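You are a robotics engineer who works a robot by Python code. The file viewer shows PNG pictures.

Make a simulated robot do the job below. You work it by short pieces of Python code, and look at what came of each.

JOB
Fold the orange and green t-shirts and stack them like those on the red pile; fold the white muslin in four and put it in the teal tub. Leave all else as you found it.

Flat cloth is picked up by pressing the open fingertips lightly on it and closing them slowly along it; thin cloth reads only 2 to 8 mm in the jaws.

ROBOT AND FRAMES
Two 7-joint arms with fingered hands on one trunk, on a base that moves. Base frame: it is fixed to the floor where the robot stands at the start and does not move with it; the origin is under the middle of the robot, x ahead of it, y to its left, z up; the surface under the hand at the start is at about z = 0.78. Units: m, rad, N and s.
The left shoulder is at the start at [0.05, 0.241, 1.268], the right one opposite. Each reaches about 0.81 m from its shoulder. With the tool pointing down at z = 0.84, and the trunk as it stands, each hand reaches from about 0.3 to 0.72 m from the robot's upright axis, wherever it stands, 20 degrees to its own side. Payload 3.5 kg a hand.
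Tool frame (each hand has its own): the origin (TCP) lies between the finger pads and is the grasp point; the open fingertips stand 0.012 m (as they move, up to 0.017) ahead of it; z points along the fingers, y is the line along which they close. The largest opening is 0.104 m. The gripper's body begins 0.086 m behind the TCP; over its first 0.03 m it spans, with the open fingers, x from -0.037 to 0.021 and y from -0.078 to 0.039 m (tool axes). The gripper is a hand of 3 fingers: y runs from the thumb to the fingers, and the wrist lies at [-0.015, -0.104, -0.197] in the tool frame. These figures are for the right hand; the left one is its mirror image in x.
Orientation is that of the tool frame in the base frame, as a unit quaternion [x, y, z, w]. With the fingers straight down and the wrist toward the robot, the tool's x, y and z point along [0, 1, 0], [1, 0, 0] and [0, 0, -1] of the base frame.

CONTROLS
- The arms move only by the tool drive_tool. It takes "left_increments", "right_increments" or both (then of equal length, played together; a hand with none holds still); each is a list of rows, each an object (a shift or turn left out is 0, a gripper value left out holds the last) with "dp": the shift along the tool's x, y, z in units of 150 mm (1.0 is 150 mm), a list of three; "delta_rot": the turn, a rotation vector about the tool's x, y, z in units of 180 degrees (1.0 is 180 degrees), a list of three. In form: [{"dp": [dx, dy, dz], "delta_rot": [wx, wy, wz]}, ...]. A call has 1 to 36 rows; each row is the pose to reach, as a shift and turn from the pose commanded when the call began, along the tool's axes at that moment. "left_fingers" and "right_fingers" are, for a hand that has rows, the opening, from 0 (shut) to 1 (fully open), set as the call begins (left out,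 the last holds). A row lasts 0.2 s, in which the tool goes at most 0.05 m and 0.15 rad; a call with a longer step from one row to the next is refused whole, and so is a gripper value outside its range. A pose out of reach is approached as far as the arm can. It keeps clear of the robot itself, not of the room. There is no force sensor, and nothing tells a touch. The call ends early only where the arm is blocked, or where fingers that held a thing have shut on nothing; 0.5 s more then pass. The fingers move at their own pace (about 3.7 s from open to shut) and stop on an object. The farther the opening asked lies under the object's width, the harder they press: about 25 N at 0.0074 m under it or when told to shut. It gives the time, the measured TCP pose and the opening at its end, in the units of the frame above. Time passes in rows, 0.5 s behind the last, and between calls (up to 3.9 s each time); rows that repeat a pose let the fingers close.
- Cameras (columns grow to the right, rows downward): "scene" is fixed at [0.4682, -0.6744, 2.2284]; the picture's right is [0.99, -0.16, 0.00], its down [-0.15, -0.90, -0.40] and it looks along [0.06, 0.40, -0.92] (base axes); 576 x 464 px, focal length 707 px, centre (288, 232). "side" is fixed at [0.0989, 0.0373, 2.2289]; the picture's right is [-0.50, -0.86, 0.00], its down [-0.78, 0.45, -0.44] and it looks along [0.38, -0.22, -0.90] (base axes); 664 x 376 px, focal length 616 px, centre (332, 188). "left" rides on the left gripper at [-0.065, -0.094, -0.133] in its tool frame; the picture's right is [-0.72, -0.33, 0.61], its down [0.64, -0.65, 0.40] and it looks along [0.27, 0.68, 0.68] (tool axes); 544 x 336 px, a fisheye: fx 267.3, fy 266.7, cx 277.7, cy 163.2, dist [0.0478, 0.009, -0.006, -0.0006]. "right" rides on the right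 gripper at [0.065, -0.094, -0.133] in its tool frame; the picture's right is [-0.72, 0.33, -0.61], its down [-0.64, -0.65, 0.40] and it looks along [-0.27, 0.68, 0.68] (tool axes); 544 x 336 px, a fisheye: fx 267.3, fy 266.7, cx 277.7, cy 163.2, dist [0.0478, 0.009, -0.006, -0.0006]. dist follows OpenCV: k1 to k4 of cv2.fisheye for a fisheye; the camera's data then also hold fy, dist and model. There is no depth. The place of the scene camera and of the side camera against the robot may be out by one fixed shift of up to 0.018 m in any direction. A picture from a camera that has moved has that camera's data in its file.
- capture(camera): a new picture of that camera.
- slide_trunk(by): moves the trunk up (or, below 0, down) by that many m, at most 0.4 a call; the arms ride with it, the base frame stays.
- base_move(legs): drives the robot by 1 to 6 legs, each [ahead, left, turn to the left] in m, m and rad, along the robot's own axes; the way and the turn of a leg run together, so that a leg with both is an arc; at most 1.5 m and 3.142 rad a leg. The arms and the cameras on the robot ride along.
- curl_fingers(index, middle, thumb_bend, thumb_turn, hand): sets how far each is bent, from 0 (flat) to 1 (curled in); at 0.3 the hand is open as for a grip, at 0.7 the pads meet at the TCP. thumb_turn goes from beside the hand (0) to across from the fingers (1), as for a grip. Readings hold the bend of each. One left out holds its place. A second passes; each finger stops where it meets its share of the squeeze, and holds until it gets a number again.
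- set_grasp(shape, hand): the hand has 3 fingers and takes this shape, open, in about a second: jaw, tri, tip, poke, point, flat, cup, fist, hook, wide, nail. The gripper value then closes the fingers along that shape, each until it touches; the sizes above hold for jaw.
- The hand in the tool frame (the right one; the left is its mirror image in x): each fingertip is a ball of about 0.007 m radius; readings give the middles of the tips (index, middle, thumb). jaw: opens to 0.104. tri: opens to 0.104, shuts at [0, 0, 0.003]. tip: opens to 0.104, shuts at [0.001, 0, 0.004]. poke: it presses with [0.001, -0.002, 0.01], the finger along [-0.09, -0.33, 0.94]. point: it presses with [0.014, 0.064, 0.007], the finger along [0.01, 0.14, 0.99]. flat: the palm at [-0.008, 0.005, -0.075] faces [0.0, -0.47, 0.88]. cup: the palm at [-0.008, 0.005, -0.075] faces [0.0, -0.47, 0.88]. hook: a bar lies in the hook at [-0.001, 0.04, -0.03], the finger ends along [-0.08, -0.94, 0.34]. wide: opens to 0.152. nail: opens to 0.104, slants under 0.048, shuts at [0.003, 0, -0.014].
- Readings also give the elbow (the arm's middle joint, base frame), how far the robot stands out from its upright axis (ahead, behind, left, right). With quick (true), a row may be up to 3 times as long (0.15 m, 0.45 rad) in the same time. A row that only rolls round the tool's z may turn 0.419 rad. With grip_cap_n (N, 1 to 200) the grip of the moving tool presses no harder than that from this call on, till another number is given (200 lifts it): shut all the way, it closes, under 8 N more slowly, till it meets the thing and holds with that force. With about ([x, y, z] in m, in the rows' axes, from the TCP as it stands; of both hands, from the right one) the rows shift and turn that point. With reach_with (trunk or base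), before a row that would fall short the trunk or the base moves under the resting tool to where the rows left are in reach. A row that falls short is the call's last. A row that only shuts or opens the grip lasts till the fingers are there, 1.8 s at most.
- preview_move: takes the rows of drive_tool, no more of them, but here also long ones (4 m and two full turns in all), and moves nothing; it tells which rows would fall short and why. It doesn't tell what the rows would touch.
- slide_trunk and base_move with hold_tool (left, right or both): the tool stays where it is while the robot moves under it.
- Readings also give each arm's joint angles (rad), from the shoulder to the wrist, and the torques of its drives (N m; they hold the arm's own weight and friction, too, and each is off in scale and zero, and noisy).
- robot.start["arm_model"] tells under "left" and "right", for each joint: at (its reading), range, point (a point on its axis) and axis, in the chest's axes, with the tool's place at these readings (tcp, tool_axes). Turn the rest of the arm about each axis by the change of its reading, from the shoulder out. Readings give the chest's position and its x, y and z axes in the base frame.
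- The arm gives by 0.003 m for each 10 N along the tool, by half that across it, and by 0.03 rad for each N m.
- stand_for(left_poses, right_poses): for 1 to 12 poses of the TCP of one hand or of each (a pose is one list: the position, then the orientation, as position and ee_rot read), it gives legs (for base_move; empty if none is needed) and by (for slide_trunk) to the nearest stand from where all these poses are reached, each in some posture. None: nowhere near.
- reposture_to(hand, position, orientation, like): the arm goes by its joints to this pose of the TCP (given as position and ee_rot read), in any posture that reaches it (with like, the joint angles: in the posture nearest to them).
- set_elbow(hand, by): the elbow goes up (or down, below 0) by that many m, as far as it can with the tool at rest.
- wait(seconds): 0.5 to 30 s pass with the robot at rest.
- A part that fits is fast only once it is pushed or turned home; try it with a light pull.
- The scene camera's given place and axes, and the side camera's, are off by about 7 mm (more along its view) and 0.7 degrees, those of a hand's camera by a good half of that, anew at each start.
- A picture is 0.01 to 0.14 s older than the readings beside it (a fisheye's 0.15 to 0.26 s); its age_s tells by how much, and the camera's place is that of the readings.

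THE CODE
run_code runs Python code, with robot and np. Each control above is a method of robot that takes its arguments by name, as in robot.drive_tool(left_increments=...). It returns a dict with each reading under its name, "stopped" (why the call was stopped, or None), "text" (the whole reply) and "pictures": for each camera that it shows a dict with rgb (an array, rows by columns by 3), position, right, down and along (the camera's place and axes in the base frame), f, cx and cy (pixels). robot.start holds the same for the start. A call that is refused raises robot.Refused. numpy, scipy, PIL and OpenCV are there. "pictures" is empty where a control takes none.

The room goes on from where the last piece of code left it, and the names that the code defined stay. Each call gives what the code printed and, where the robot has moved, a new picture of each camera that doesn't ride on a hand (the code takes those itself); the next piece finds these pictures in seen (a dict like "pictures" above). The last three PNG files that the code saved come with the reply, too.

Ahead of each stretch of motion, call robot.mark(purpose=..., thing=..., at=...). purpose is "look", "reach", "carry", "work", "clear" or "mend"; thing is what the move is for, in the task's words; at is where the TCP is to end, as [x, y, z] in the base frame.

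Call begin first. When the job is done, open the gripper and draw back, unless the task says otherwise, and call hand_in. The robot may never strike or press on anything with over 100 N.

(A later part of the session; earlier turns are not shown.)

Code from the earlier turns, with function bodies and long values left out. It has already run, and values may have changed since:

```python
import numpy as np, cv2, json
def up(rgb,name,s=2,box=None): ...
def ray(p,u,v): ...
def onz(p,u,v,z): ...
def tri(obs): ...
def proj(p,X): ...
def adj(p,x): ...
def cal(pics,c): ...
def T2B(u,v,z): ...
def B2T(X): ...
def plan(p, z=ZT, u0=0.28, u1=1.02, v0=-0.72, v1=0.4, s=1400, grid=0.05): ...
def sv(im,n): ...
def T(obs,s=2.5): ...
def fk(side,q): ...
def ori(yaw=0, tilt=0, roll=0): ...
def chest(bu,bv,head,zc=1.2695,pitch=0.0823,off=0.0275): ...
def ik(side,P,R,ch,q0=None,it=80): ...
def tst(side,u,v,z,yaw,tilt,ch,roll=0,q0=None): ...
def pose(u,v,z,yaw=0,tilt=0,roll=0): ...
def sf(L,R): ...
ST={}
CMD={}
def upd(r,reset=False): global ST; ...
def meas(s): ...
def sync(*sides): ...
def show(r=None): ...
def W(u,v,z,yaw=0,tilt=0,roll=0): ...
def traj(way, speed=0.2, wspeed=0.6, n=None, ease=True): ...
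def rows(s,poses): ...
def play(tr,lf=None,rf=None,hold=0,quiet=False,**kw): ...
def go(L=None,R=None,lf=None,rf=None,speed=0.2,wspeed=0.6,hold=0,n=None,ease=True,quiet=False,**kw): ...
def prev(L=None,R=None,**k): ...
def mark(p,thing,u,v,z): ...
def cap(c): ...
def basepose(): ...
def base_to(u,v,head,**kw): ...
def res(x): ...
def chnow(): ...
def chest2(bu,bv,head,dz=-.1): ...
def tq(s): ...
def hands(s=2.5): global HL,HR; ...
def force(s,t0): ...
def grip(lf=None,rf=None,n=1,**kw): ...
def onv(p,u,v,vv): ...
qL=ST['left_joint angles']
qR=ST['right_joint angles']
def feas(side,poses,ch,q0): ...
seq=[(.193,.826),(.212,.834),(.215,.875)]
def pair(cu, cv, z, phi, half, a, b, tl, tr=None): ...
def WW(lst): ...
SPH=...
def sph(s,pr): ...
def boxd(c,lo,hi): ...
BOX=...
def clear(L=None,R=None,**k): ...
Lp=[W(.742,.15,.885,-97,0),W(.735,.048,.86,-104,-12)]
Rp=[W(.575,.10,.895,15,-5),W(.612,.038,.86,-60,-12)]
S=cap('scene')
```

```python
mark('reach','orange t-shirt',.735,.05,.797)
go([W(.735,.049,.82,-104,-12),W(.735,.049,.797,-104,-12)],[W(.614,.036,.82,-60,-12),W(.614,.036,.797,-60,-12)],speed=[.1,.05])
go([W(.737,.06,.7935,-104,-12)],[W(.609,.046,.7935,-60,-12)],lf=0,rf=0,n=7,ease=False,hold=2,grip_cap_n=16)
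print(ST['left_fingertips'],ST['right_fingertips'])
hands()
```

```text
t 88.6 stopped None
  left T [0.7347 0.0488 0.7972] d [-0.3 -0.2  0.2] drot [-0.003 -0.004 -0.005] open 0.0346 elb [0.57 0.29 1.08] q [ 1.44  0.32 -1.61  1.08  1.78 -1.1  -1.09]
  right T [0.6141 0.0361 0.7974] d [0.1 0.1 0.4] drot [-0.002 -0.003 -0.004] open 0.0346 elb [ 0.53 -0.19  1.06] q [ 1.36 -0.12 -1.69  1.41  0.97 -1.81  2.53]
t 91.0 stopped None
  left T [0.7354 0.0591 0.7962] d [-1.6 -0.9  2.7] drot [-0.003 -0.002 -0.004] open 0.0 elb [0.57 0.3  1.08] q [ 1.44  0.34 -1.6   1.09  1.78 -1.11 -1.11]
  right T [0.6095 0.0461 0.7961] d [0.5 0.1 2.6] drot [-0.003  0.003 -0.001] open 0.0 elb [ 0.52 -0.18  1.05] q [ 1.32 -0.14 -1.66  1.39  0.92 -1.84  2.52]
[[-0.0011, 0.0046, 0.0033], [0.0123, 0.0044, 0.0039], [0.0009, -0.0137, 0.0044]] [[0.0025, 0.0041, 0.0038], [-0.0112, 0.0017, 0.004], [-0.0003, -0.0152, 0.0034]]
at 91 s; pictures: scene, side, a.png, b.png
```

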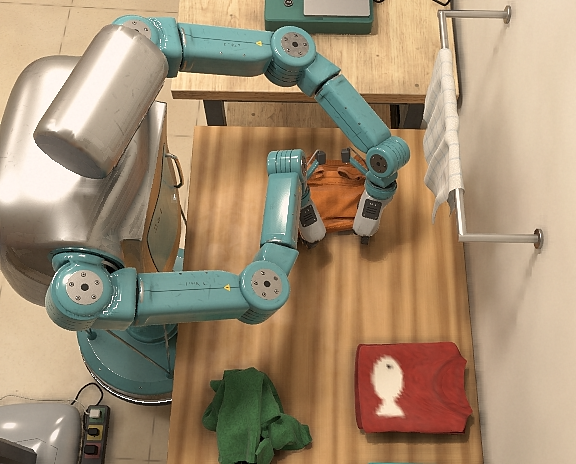

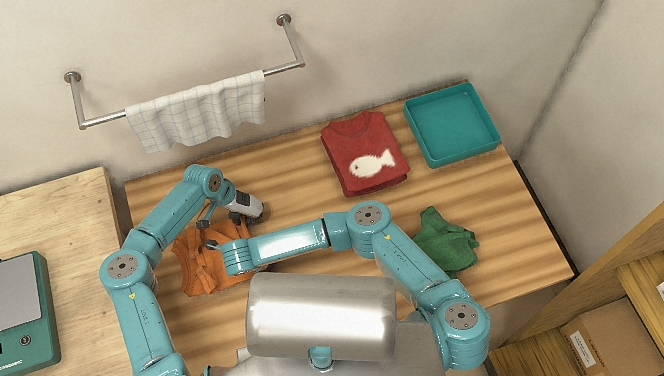

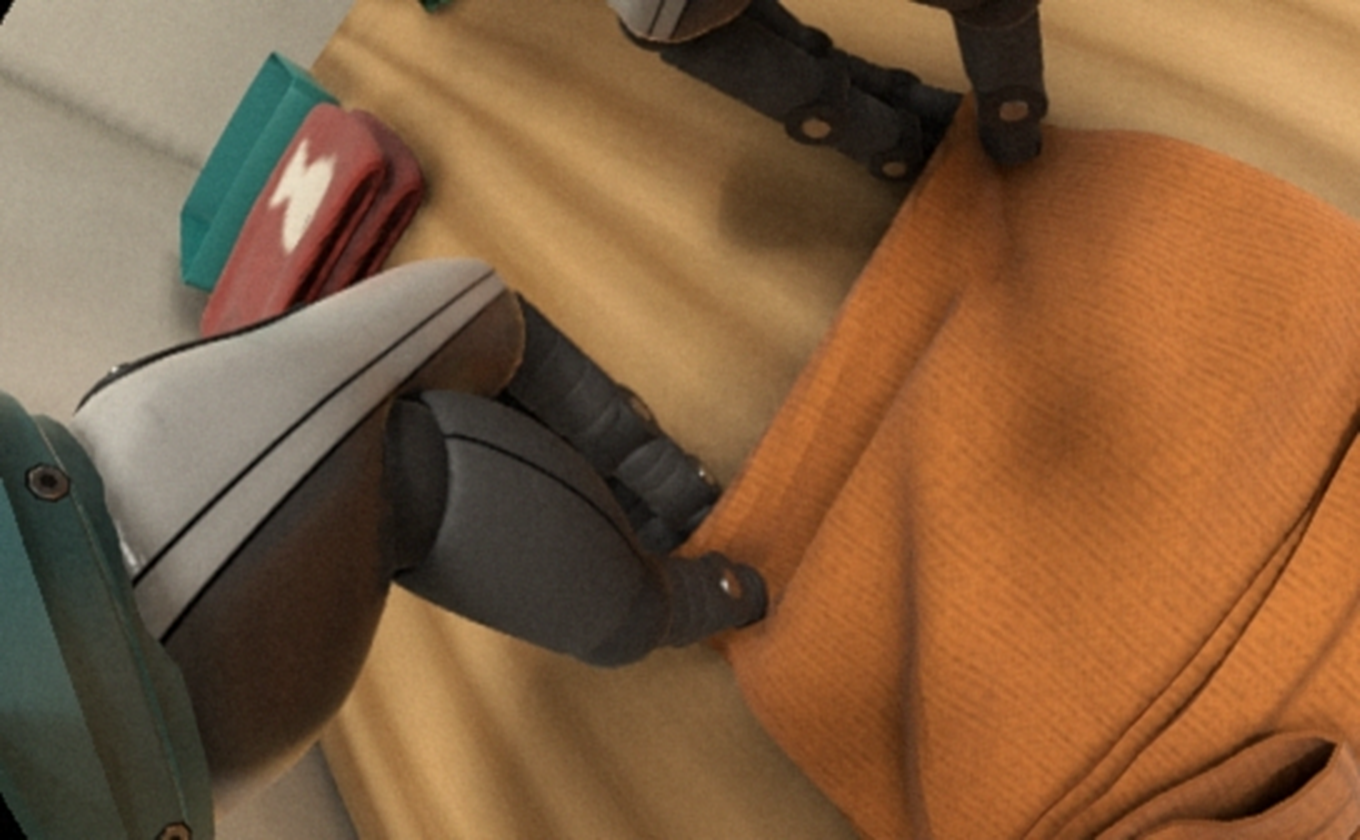

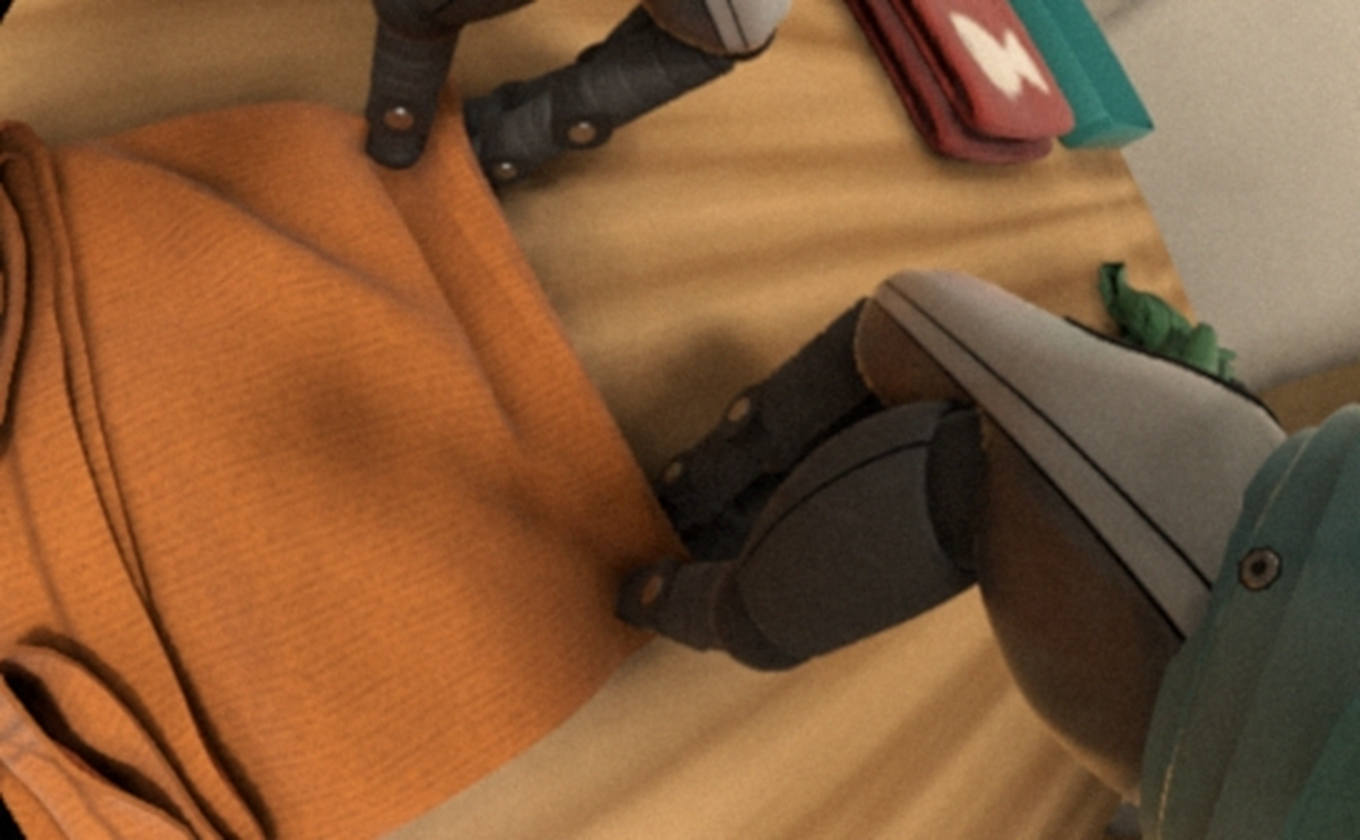

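```python
HF=.0644
g=[pair(.672,.056,.825,-84,HF,20,24,-10),pair(.657,.075,.89,-84,HF,20,24,-3),pair(.625,.085,.97,-78,HF,20,24,8),pair(.61,.05,1.04,-60,HF,20,24,18),pair(.63,-.03,1.06,-25,HF,20,24,28)]
Lp,Rp=WW(g);clear(Lp,Rp);prev(Lp,Rp)
```

```text
15 {'hands': (0.01, 0), 'l muslin': (-0.016, 1)}
15 rows: right hand would fall short: row 6, 14, 15 (row 6: joint 2, 6 at its end (1 is at the shoulder); short by 0.02 m and 0.07 rad; the last pose is in reach with the trunk moved by 0.1 m; with reach_with the robot looks for a place from which the rows are in reach)
left fingertips at the last pose, as now bent (base frame): [[0.654, -0.096, 1.059], [0.664, -0.089, 1.059], [0.646, -0.081, 1.05]]
right fingertips at the last pose, as now bent (base frame): [[0.583, -0.193, 1.058], [0.579, -0.207, 1.057], [0.566, -0.193, 1.05]]
at 91 s; pictures: scene, side
```

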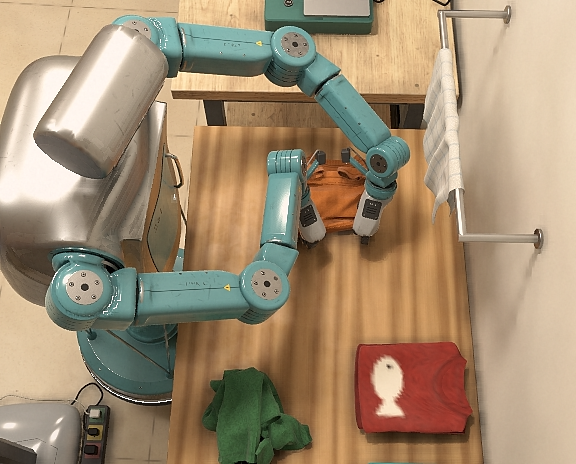

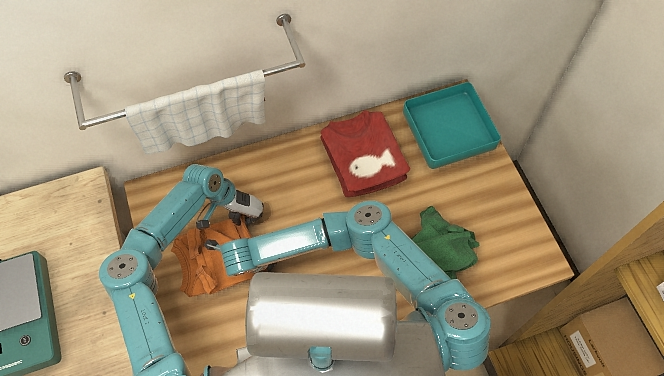

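```python
g=[pair(.669,.054,.825,-83,HF,20,24,-11),pair(.655,.058,.89,-77,HF,20,24,-7),pair(.645,.05,.965,-66,HF,20,24,0),pair(.645,.02,1.035,-48,HF,20,24,8),pair(.68,-.07,1.06,-15,HF,20,24,18)]
Lp,Rp=WW(g);clear(Lp,Rp);prev(Lp,Rp)
```

```text
14 {'hands': (0.009, 0), 'l muslin': (-0.011, 0)}
14 rows: every row is in reach
left fingertips at the last pose, as now bent (base frame): [[0.688, -0.138, 1.058], [0.696, -0.129, 1.058], [0.676, -0.124, 1.052]]
right fingertips at the last pose, as now bent (base frame): [[0.634, -0.246, 1.058], [0.632, -0.26, 1.056], [0.616, -0.249, 1.052]]
at 91 s; pictures: scene, side
```

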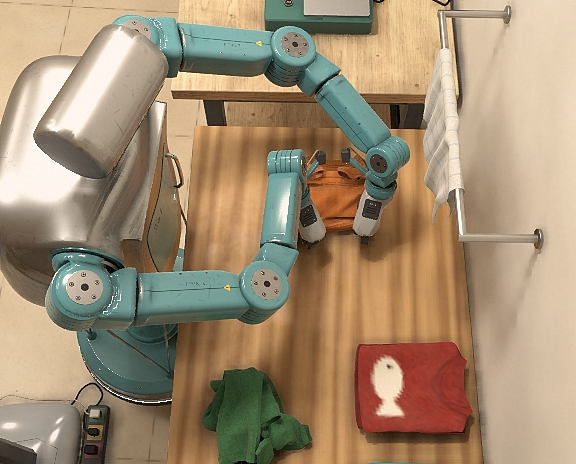

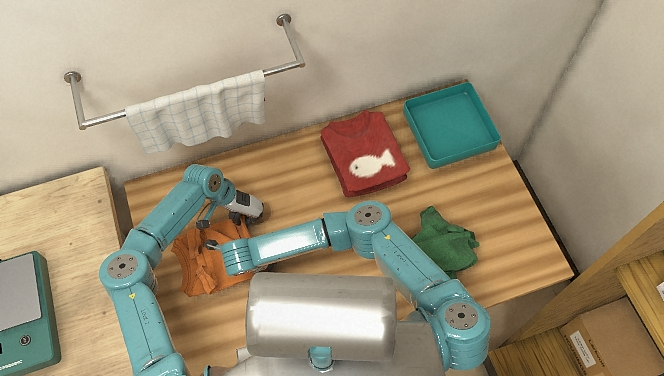

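```python
mark('carry','orange t-shirt',.73,-.23,.85)
go(Lp,Rp,speed=[.07,.11,.12,.12,.12],wspeed=.45)
print(ST['left_fingertips'],ST['right_fingertips'])
hands()
S=cap('scene');up(S['rgb'],'c.png',4,(230,130,480,400))
```

```text
t 95.6 stopped None
  left T [ 0.6964 -0.0083  1.0604] d [-0.2 -0.5  0.4] drot [-0.004 -0.002 -0.004] open 0.0 elb [0.55 0.37 1.19] q [ 1.82  0.61 -1.49  2.13  0.85 -1.15  1.16]
  right T [ 0.6627 -0.1322  1.0601] d [-0.6  0.   0.1] drot [ 0.    -0.    -0.002] open 0.0 elb [ 0.45 -0.44  1.26] q [ 2.19  0.78 -1.86  2.37  0.84 -1.23  1.58]
[[-0.0062, 0.0051, 0.0051], [0.011, 0.005, 0.0053], [0.0026, -0.0131, 0.0038]] [[0.0079, 0.0036, 0.0047], [-0.0134, -0.0009, 0.004], [0.0044, -0.0135, 0.0042]]
at 97 s; pictures: scene, side, a.png, b.png, c.png
```

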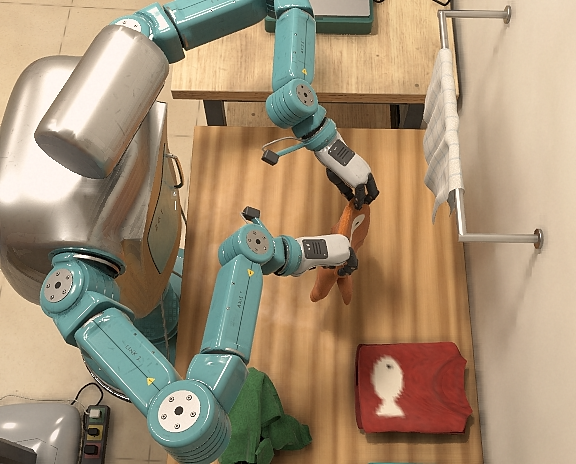

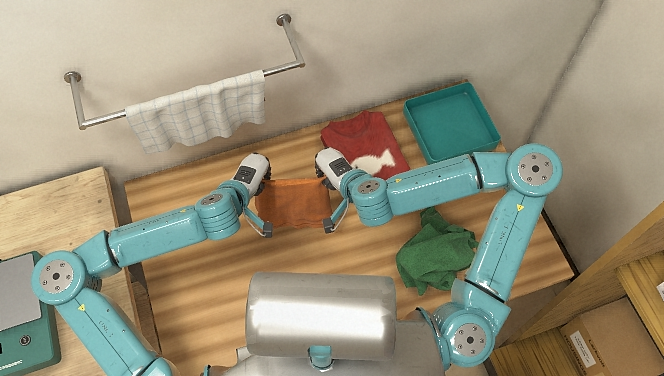

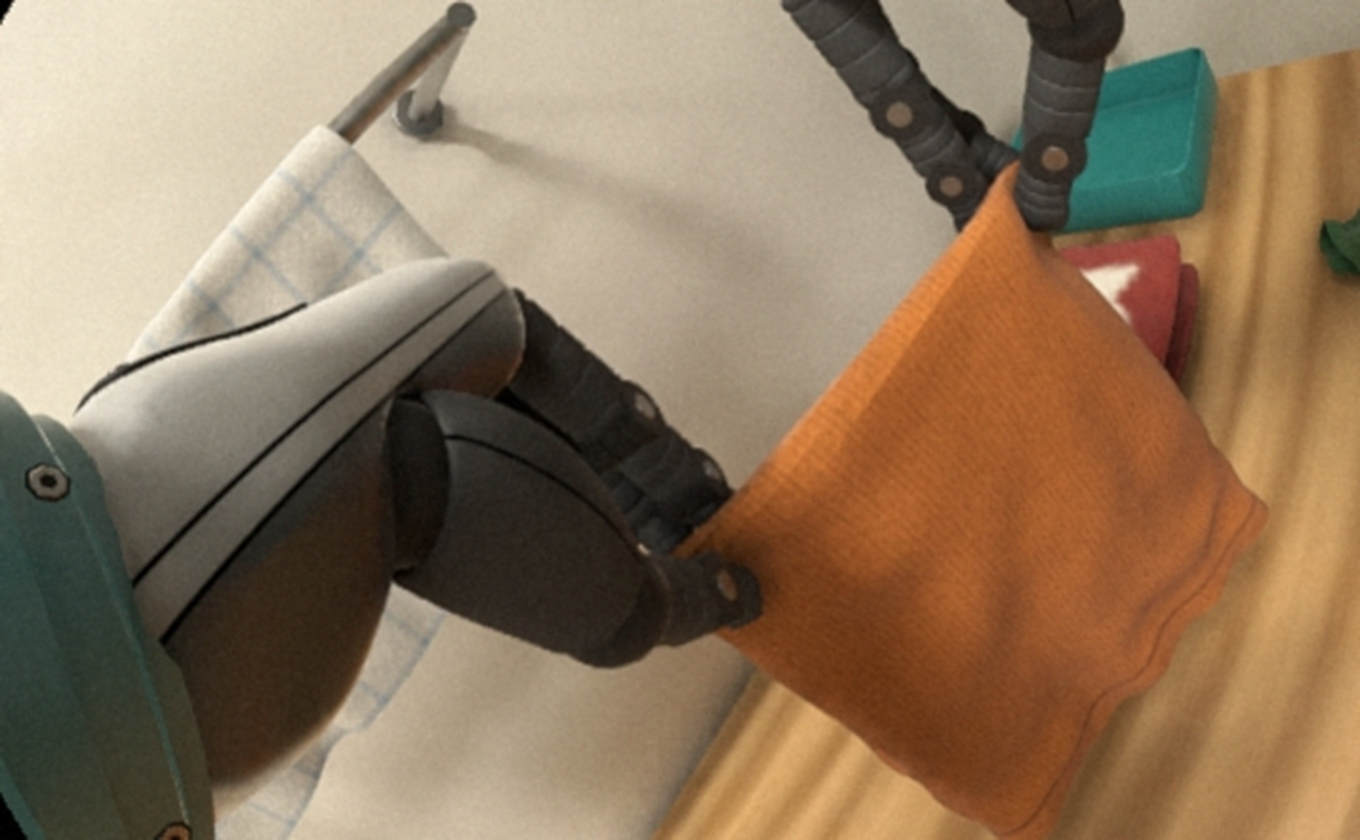

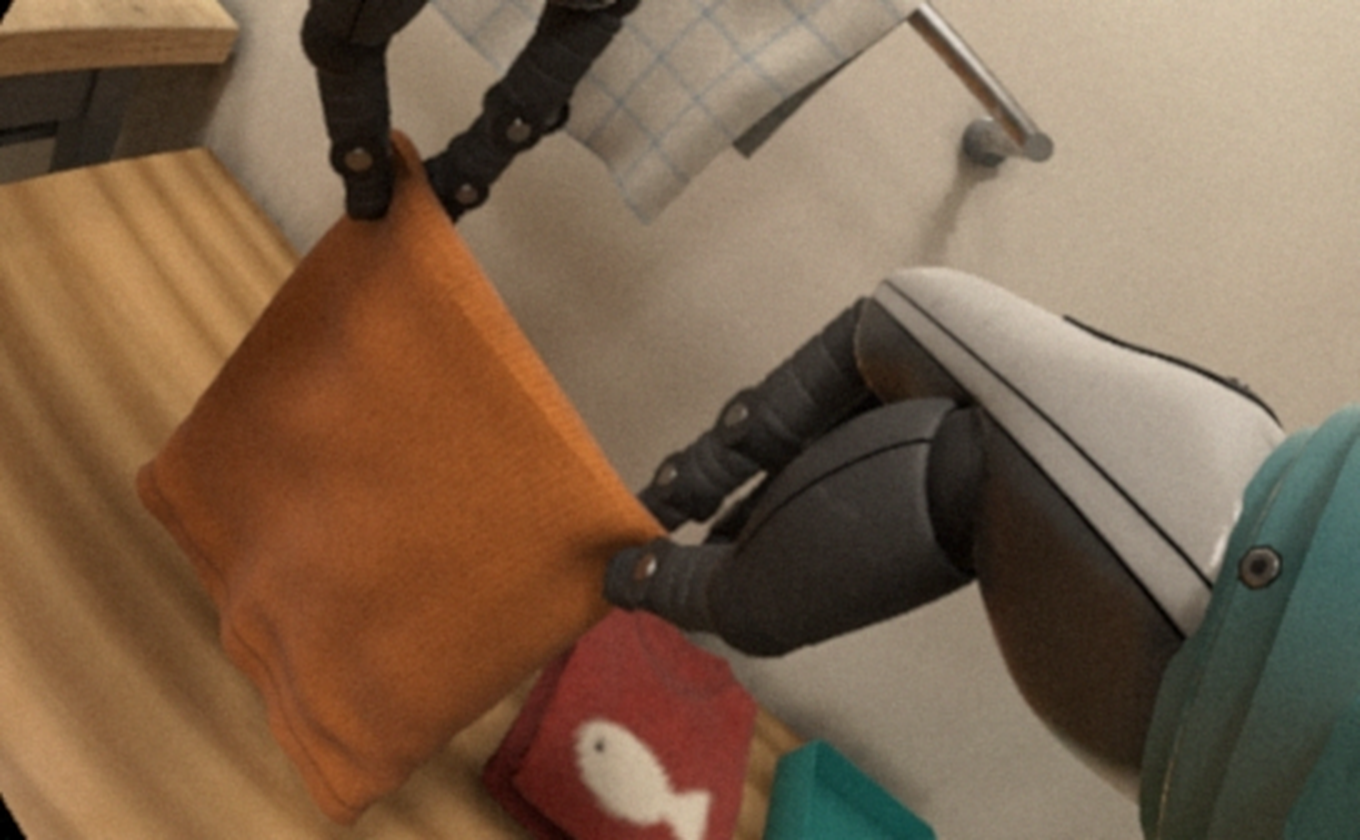

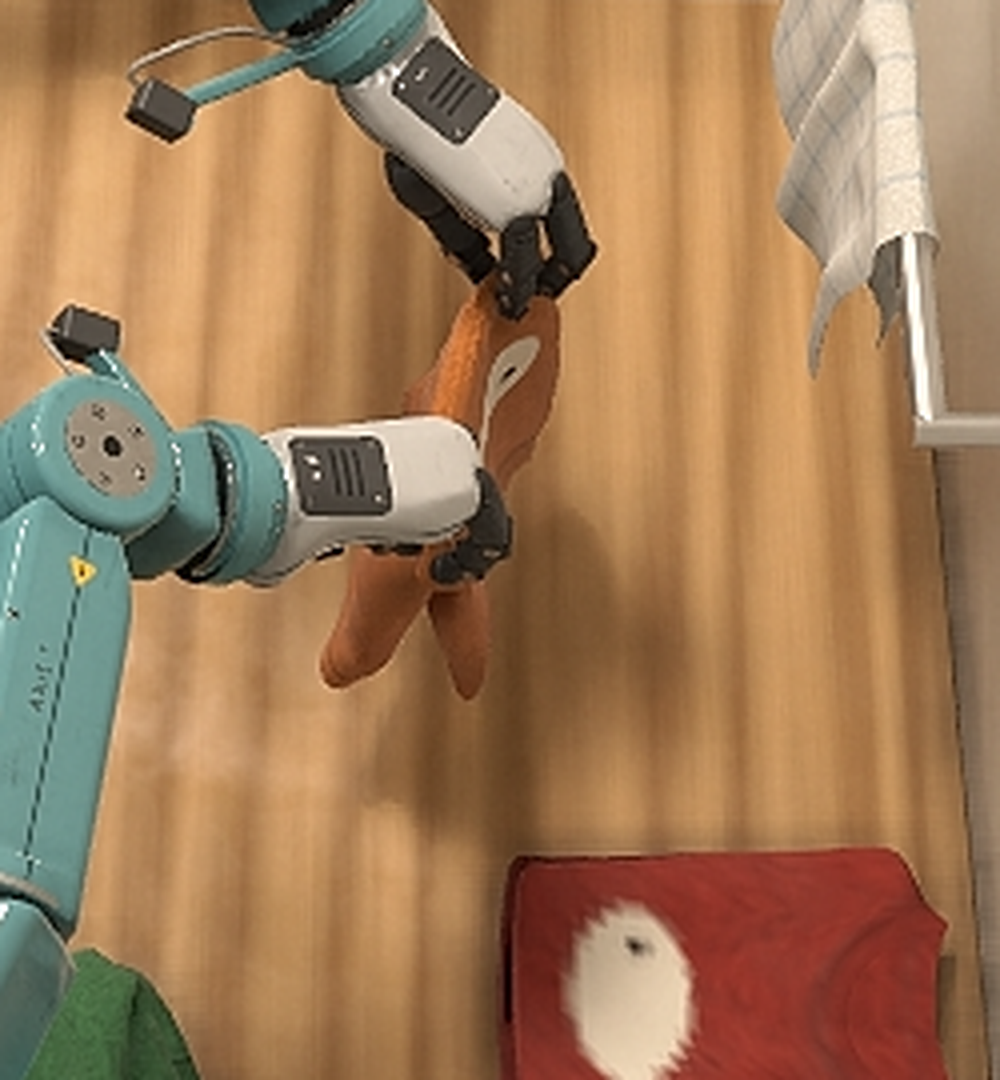

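```python
D=cap('side')
print('hem right',T([(HL,1268,513),(HR,345,822)]))
print('hem left',T([(HL,1030,850),(HR,140,480)]))
def cz(p,box,s,uv): return (p,(box[0]+uv[0]/s)*2.5,(box[1]+uv[1]/s)*2.5)
print('hem right w scene',T([(HL,1268,513),(HR,345,822),cz(S,(230,130),4,(330,680))]))
for z in(.86,.88,.9):print('collar half right end',z,B2T(onz(S,230+470/4-.5,130+695/4-.5,z)))
print('hem mid',T([(HL,1120,705),(HR,225,640)]))
sv(np.hstack([plan(c,z=.823,u0=.68,u1=.98,v0=-.42,v1=-.16,s=2400,grid=.02) for c in (S,HR)]),'a.png')
up(D['rgb'],'b.png',8,(230,140,360,260))
```

```text
hem right (array([ 0.6147, -0.1377,  0.8729]), array([0.0007, 0.0007]))
hem left (array([0.6578, 0.0267, 0.8743]), array([0.0007, 0.0007]))
hem right w scene (array([ 0.6155, -0.1364,  0.875 ]), array([0.0019, 0.0014, 0.0029]))
collar half right end 0.86 [ 0.6892 -0.1366  0.86  ]
collar half right end 0.88 [ 0.6876 -0.1431  0.88  ]
collar half right end 0.9 [ 0.686  -0.1496  0.9   ]
hem mid (array([ 0.6605, -0.0479,  0.8319]), array([0.0037, 0.0037]))
at 97 s; pictures: a.png, b.png
```

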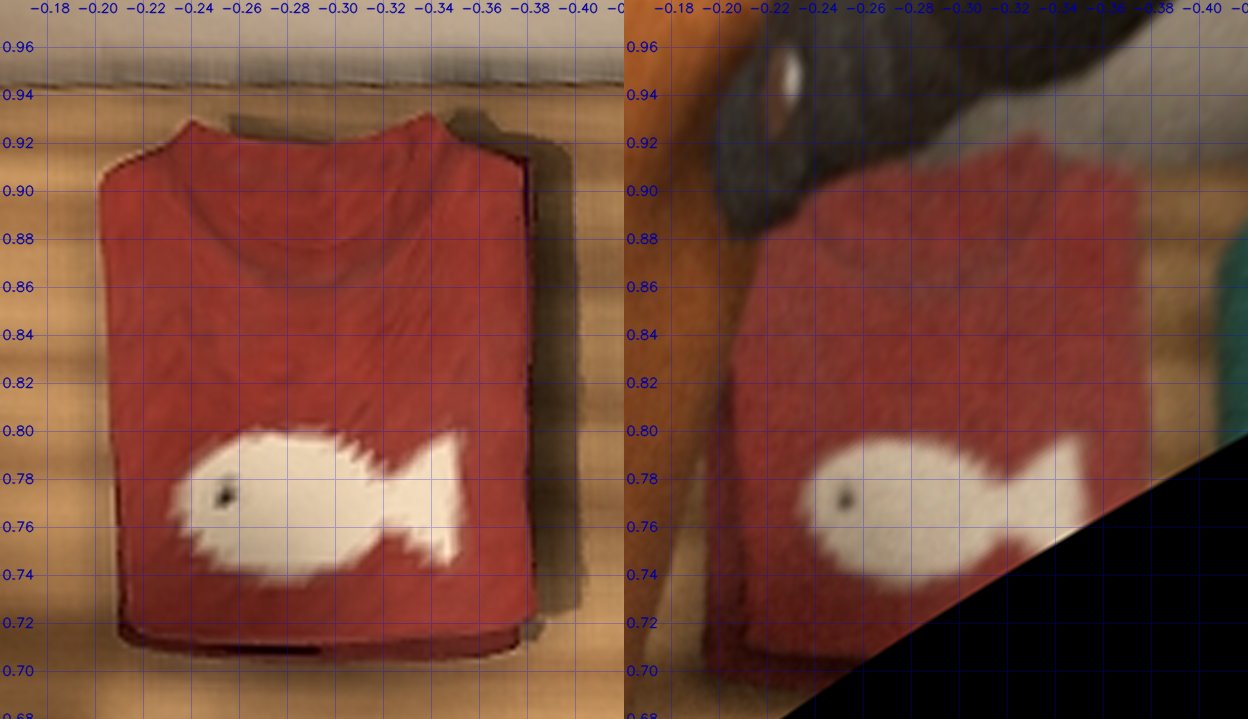

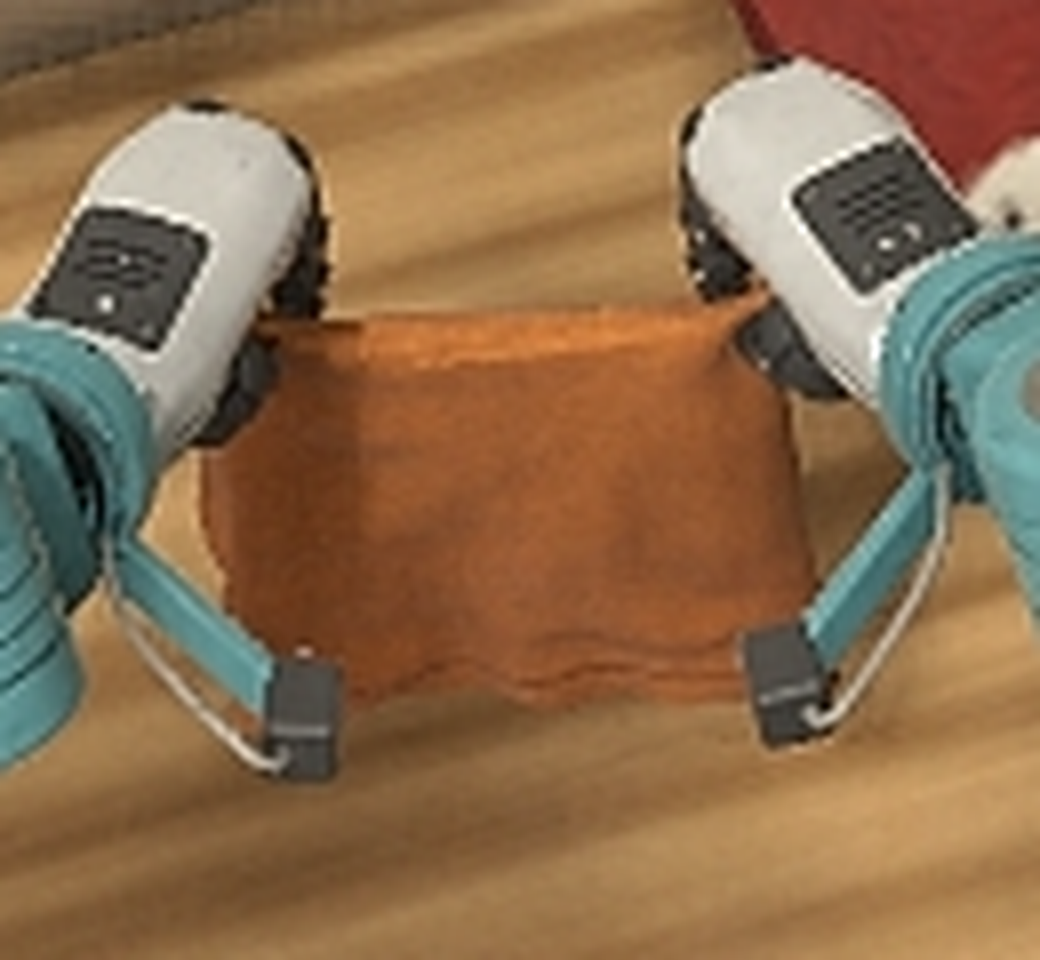

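```python
base_to(.187,-.022,-12.5);show()
def lay(z0,uend=.73,vv=(-.290,-.296),phi=2,hf=HF,a=20,b=24):
    return [pair(.80,-.25,z0+.245,-8,hf,a,b,32),pair(.895,-.288,z0+.235,phi,hf,a,b,40),pair(.915,vv[0],z0+.205,phi,hf,a,b,40),pair(.89,vv[0]-.001,z0+.165,phi,hf,a,b,40),pair(.82,np.mean(vv),z0+.095,phi,hf,a,b,38),pair(.76,vv[1]+.001,z0+.043,phi,hf,a,b,35),pair(uend,vv[1],z0+.026,phi,hf,a,b,33)]
g=lay(.823);Lp,Rp=WW(g);clear(Lp,Rp);prev(Lp,Rp)
for s,p in(('left',Lp[-1]),('right',Rp[-1])): print(np.round(np.c_[sph(s,p)[0],sph(s,p)[0][:,2]-SPH[:,3]][[3,6,7,8,9]],3))
```

```text
base [  0.188  -0.024 -11.995] None
t 98.1 stopped None
  left T [ 0.689  -0.1152  1.0605] d [0. 0. 0.] drot [0. 0. 0.] open 0.0 elb [0.6  0.28 1.19] q [ 1.82  0.61 -1.49  2.13  0.85 -1.15  1.15]
  right T [ 0.6381 -0.2329  1.0602] d [0. 0. 0.] drot [0. 0. 0.] open 0.0 elb [ 0.38 -0.51  1.26] q [ 2.19  0.78 -1.86  2.37  0.84 -1.23  1.58]
16 {'l muslin': (0.055, 8), 'l rail': (0.037, 5), 'l bracket': (0.037, 5), 'l wall': (0.014, 8), 'r wall': (0.01, 8)}
16 rows: every row is in reach
left fingertips at the last pose, as now bent (base frame): [[0.678, -0.367, 0.848], [0.686, -0.352, 0.848], [0.668, -0.352, 0.839]]
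right fingertips at the last pose, as now bent (base frame): [[0.659, -0.477, 0.847], [0.66, -0.498, 0.845], [0.645, -0.484, 0.838]]
[[ 0.665 -0.211  0.878  0.856]
 [ 0.619 -0.184  0.939  0.901]
 [ 0.581 -0.168  0.948  0.903]
 [ 0.547 -0.157  0.958  0.908]
 [ 0.553 -0.246  0.914  0.891]]
[[ 0.673 -0.389  0.878  0.856]
 [ 0.631 -0.423  0.939  0.901]
 [ 0.595 -0.444  0.948  0.903]
 [ 0.564 -0.459  0.958  0.908]
 [ 0.558 -0.37   0.914  0.891]]
at 98 s; pictures: scene, side
```

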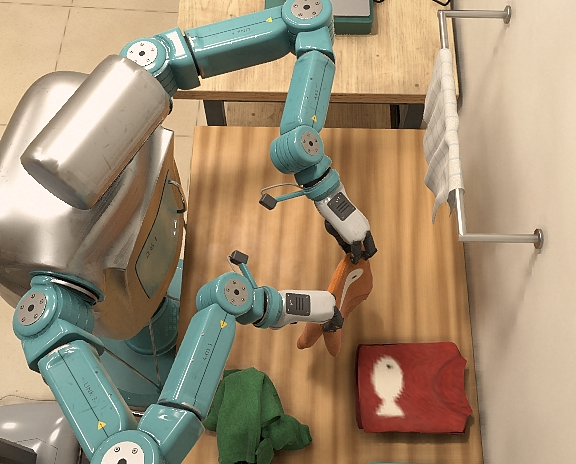

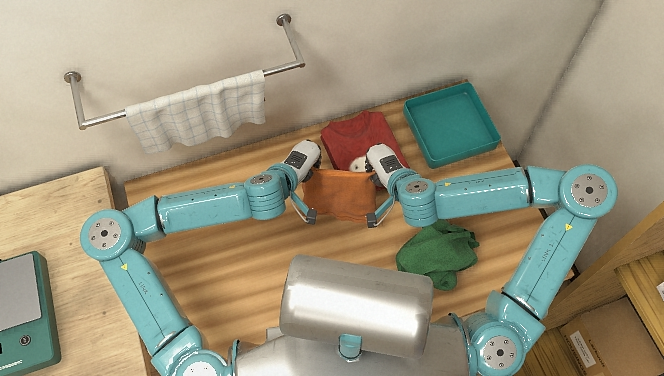

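```python
g2=[g[0],pair(.885,-.286,1.058,2,HF,20,24,40),pair(.912,-.290,1.04,2,HF,20,24,40)]
Lp,Rp=WW(g2);go(Lp,Rp,speed=[.14,.12,.07],wspeed=.45)
hands()
S=cap('scene');up(S['rgb'],'c.png',6,(320,290,500,464))
```

```text
t 103.6 stopped None
  left T [ 0.9099 -0.2261  1.0401] d [ 0.2 -0.5  0.1] drot [0.004 0.004 0.001] open 0.0 elb [0.6  0.11 1.14] q [ 1.63  0.01 -1.56  1.04  0.17 -0.94  1.44]
  right T [ 0.9142 -0.3541  1.0397] d [-0.1  0.2 -0.3] drot [ 0.    -0.002  0.001] open 0.0 elb [ 0.46 -0.44  1.2 ] q [ 1.9   0.44 -2.25  0.81  0.7   0.42  1.31]
at 104 s; pictures: scene, side, a.png, b.png, c.png
```

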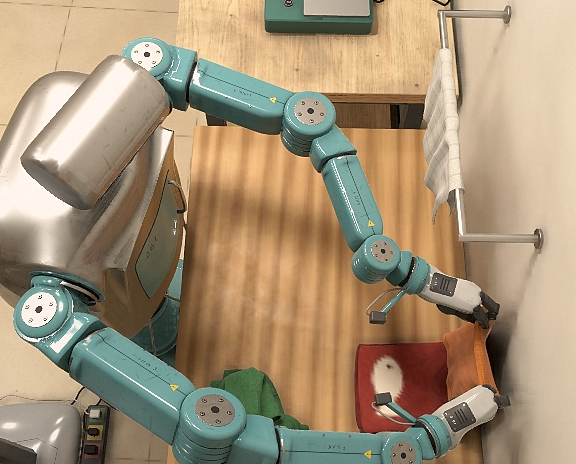

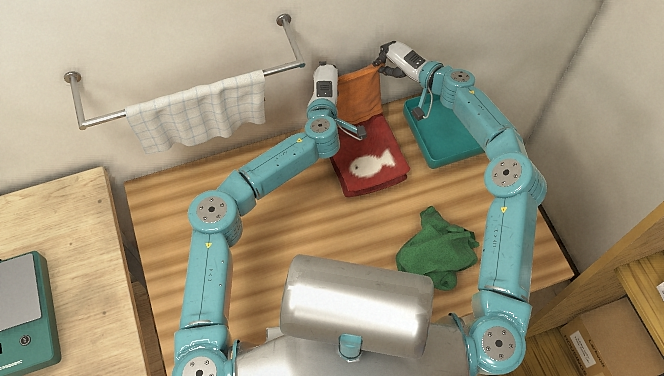

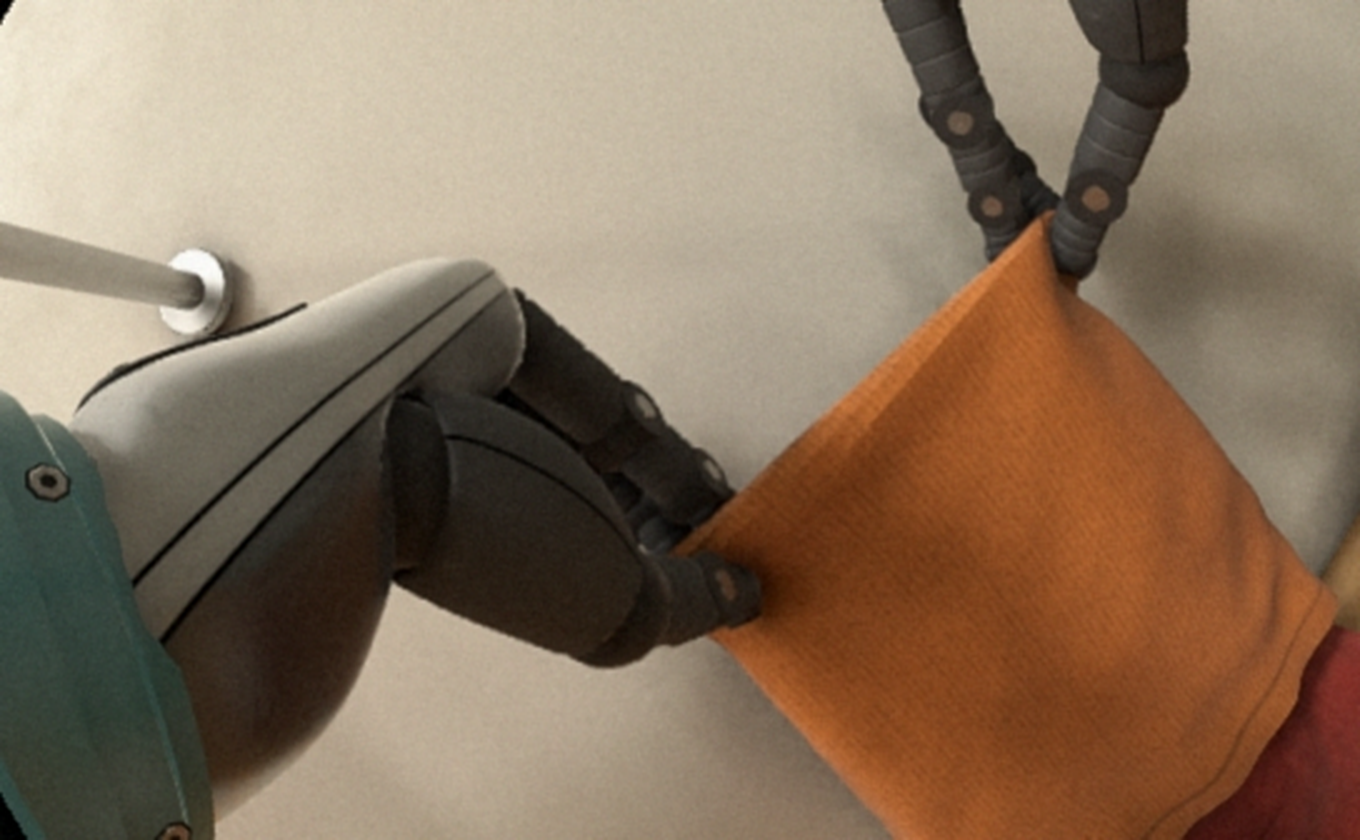

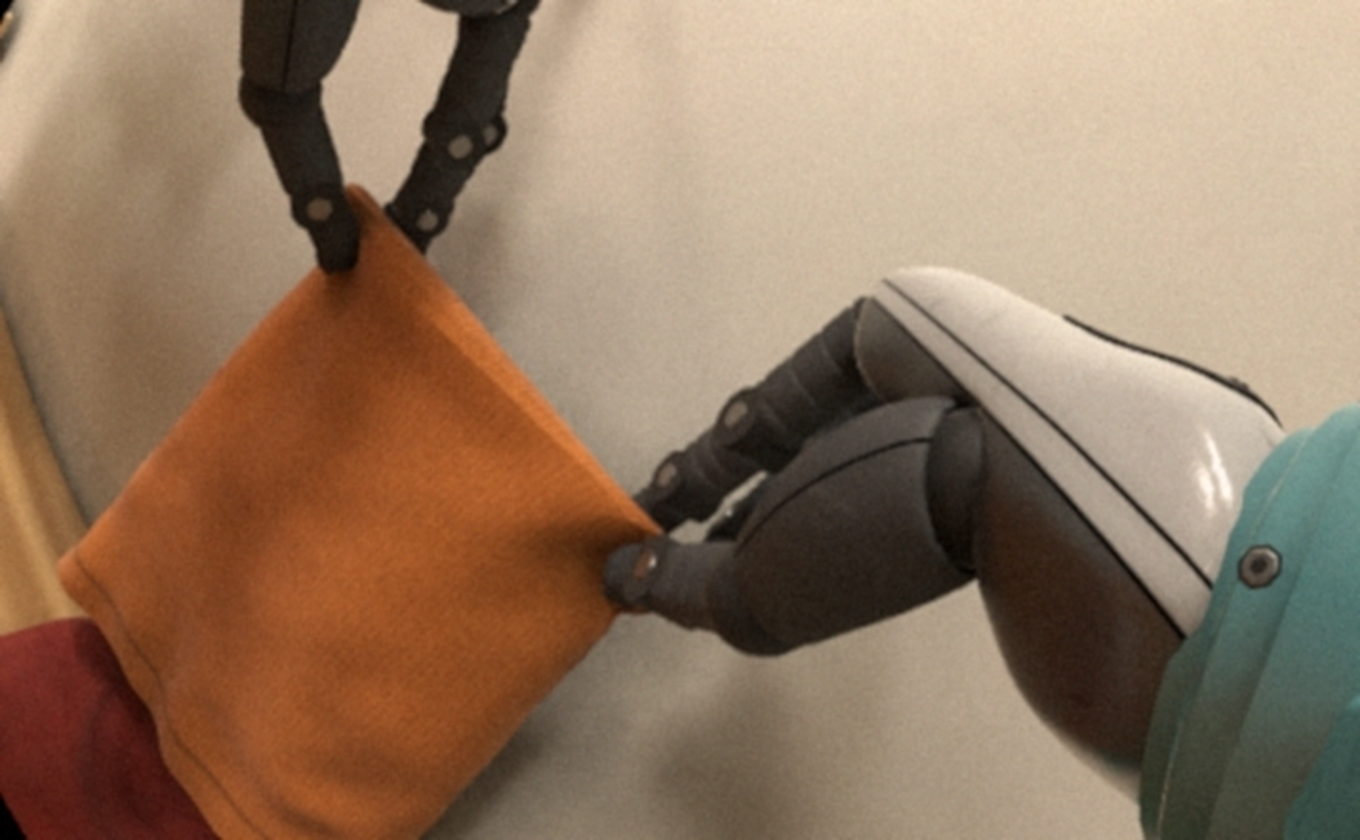

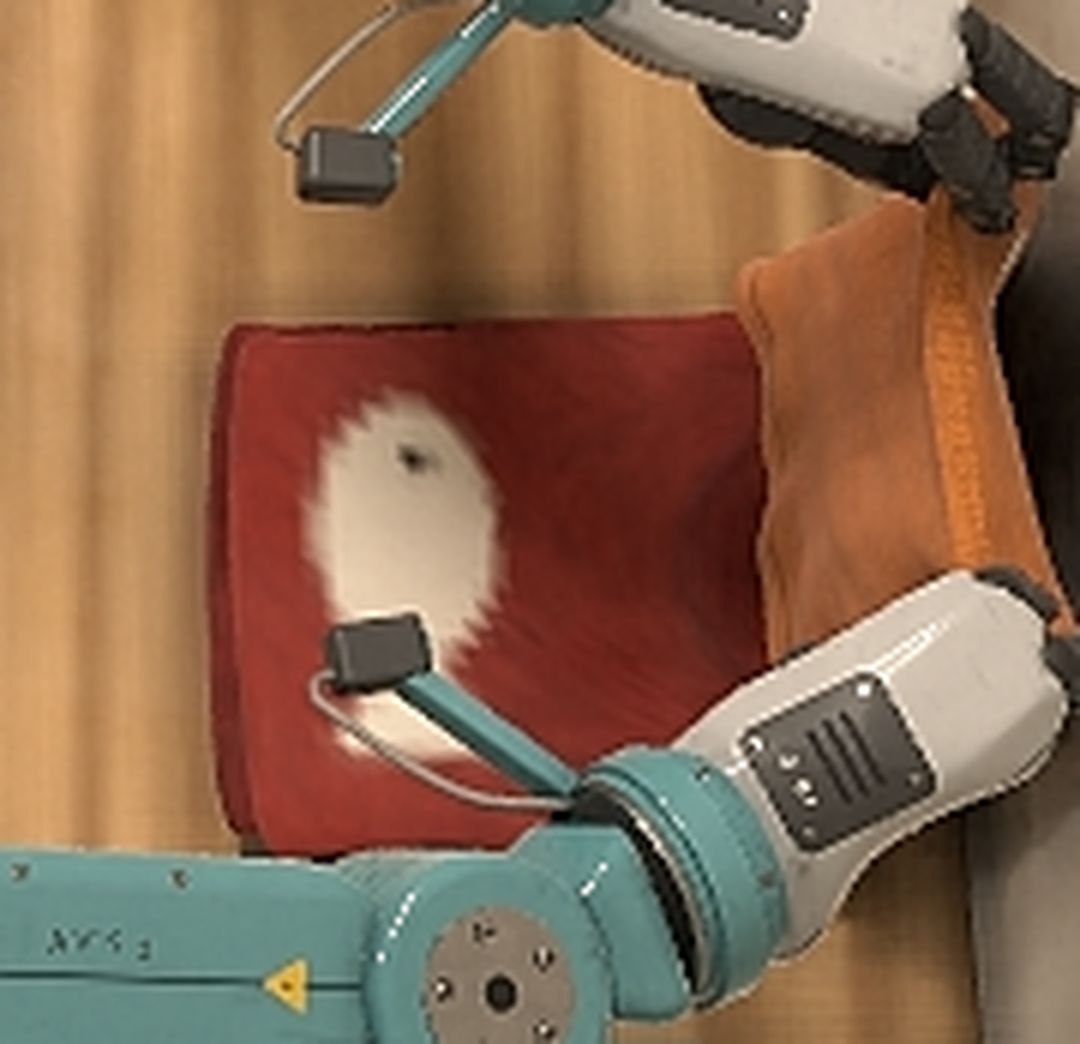

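```python
D=cap('side')
print('hem left',T([(HR,62,575),cz(S,(320,290),6,(745,272))]))
for z in(.845,.855,.865): print('hem right',B2T(onz(HL,1337/2.5-.5,607/2.5-.5,z)))
up(D['rgb'],'b.png',8,(300,40,430,160))
```

```text
hem left (array([ 0.8849, -0.1953,  0.8437]), array([0.0024, 0.0024]))
hem right [ 0.8941 -0.3732  0.845 ]
hem right [ 0.8876 -0.3676  0.855 ]
hem right [ 0.881 -0.362  0.865]
at 104 s; pictures: b.png
```

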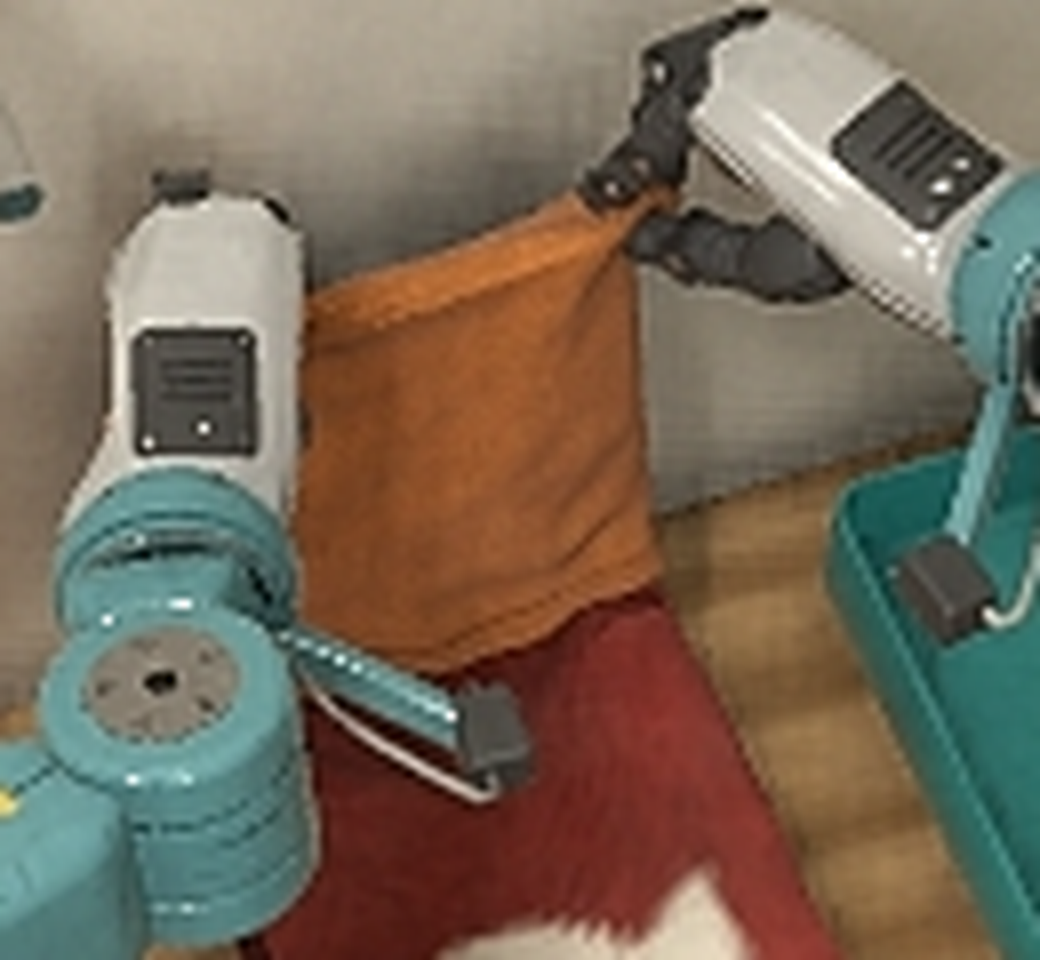

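```python
g3=[pair(.904,-.296,1.017,2,HF,20,24,40),pair(.878,-.297,.99,2,HF,20,24,40),pair(.82,-.297,.93,2,HF,20,24,38),pair(.762,-.298,.873,2,HF,20,24,35),pair(.732,-.298,.852,2,HF,20,24,33)]
Lp,Rp=WW(g3);go(Lp,Rp,speed=[.07,.1,.11,.1,.06],wspeed=.45)
hands()
S=cap('scene');D=cap('side')
sv(np.hstack([plan(c,z=.845,u0=.66,u1=.98,v0=-.43,v1=-.15,s=2400,grid=.02) for c in (S,D)]),'c.png')
```

```text
t 108.0 stopped None
  left T [ 0.73   -0.2345  0.8519] d [ 0.2 -0.8 -0.1] drot [-0.002  0.001 -0.004] open 0.0 elb [0.57 0.11 1.03] q [ 1.28  0.   -1.74  1.45 -0.12 -1.38  1.73]
  right T [ 0.7344 -0.3625  0.8526] d [ 0.1 -0.1  0.6] drot [-0.002 -0.     0.002] open 0.0 elb [ 0.32 -0.54  1.07] q [ 1.2   1.   -1.52  1.58  0.7   0.04  0.56]
at 108 s; pictures: scene, side, a.png, b.png, c.png
```

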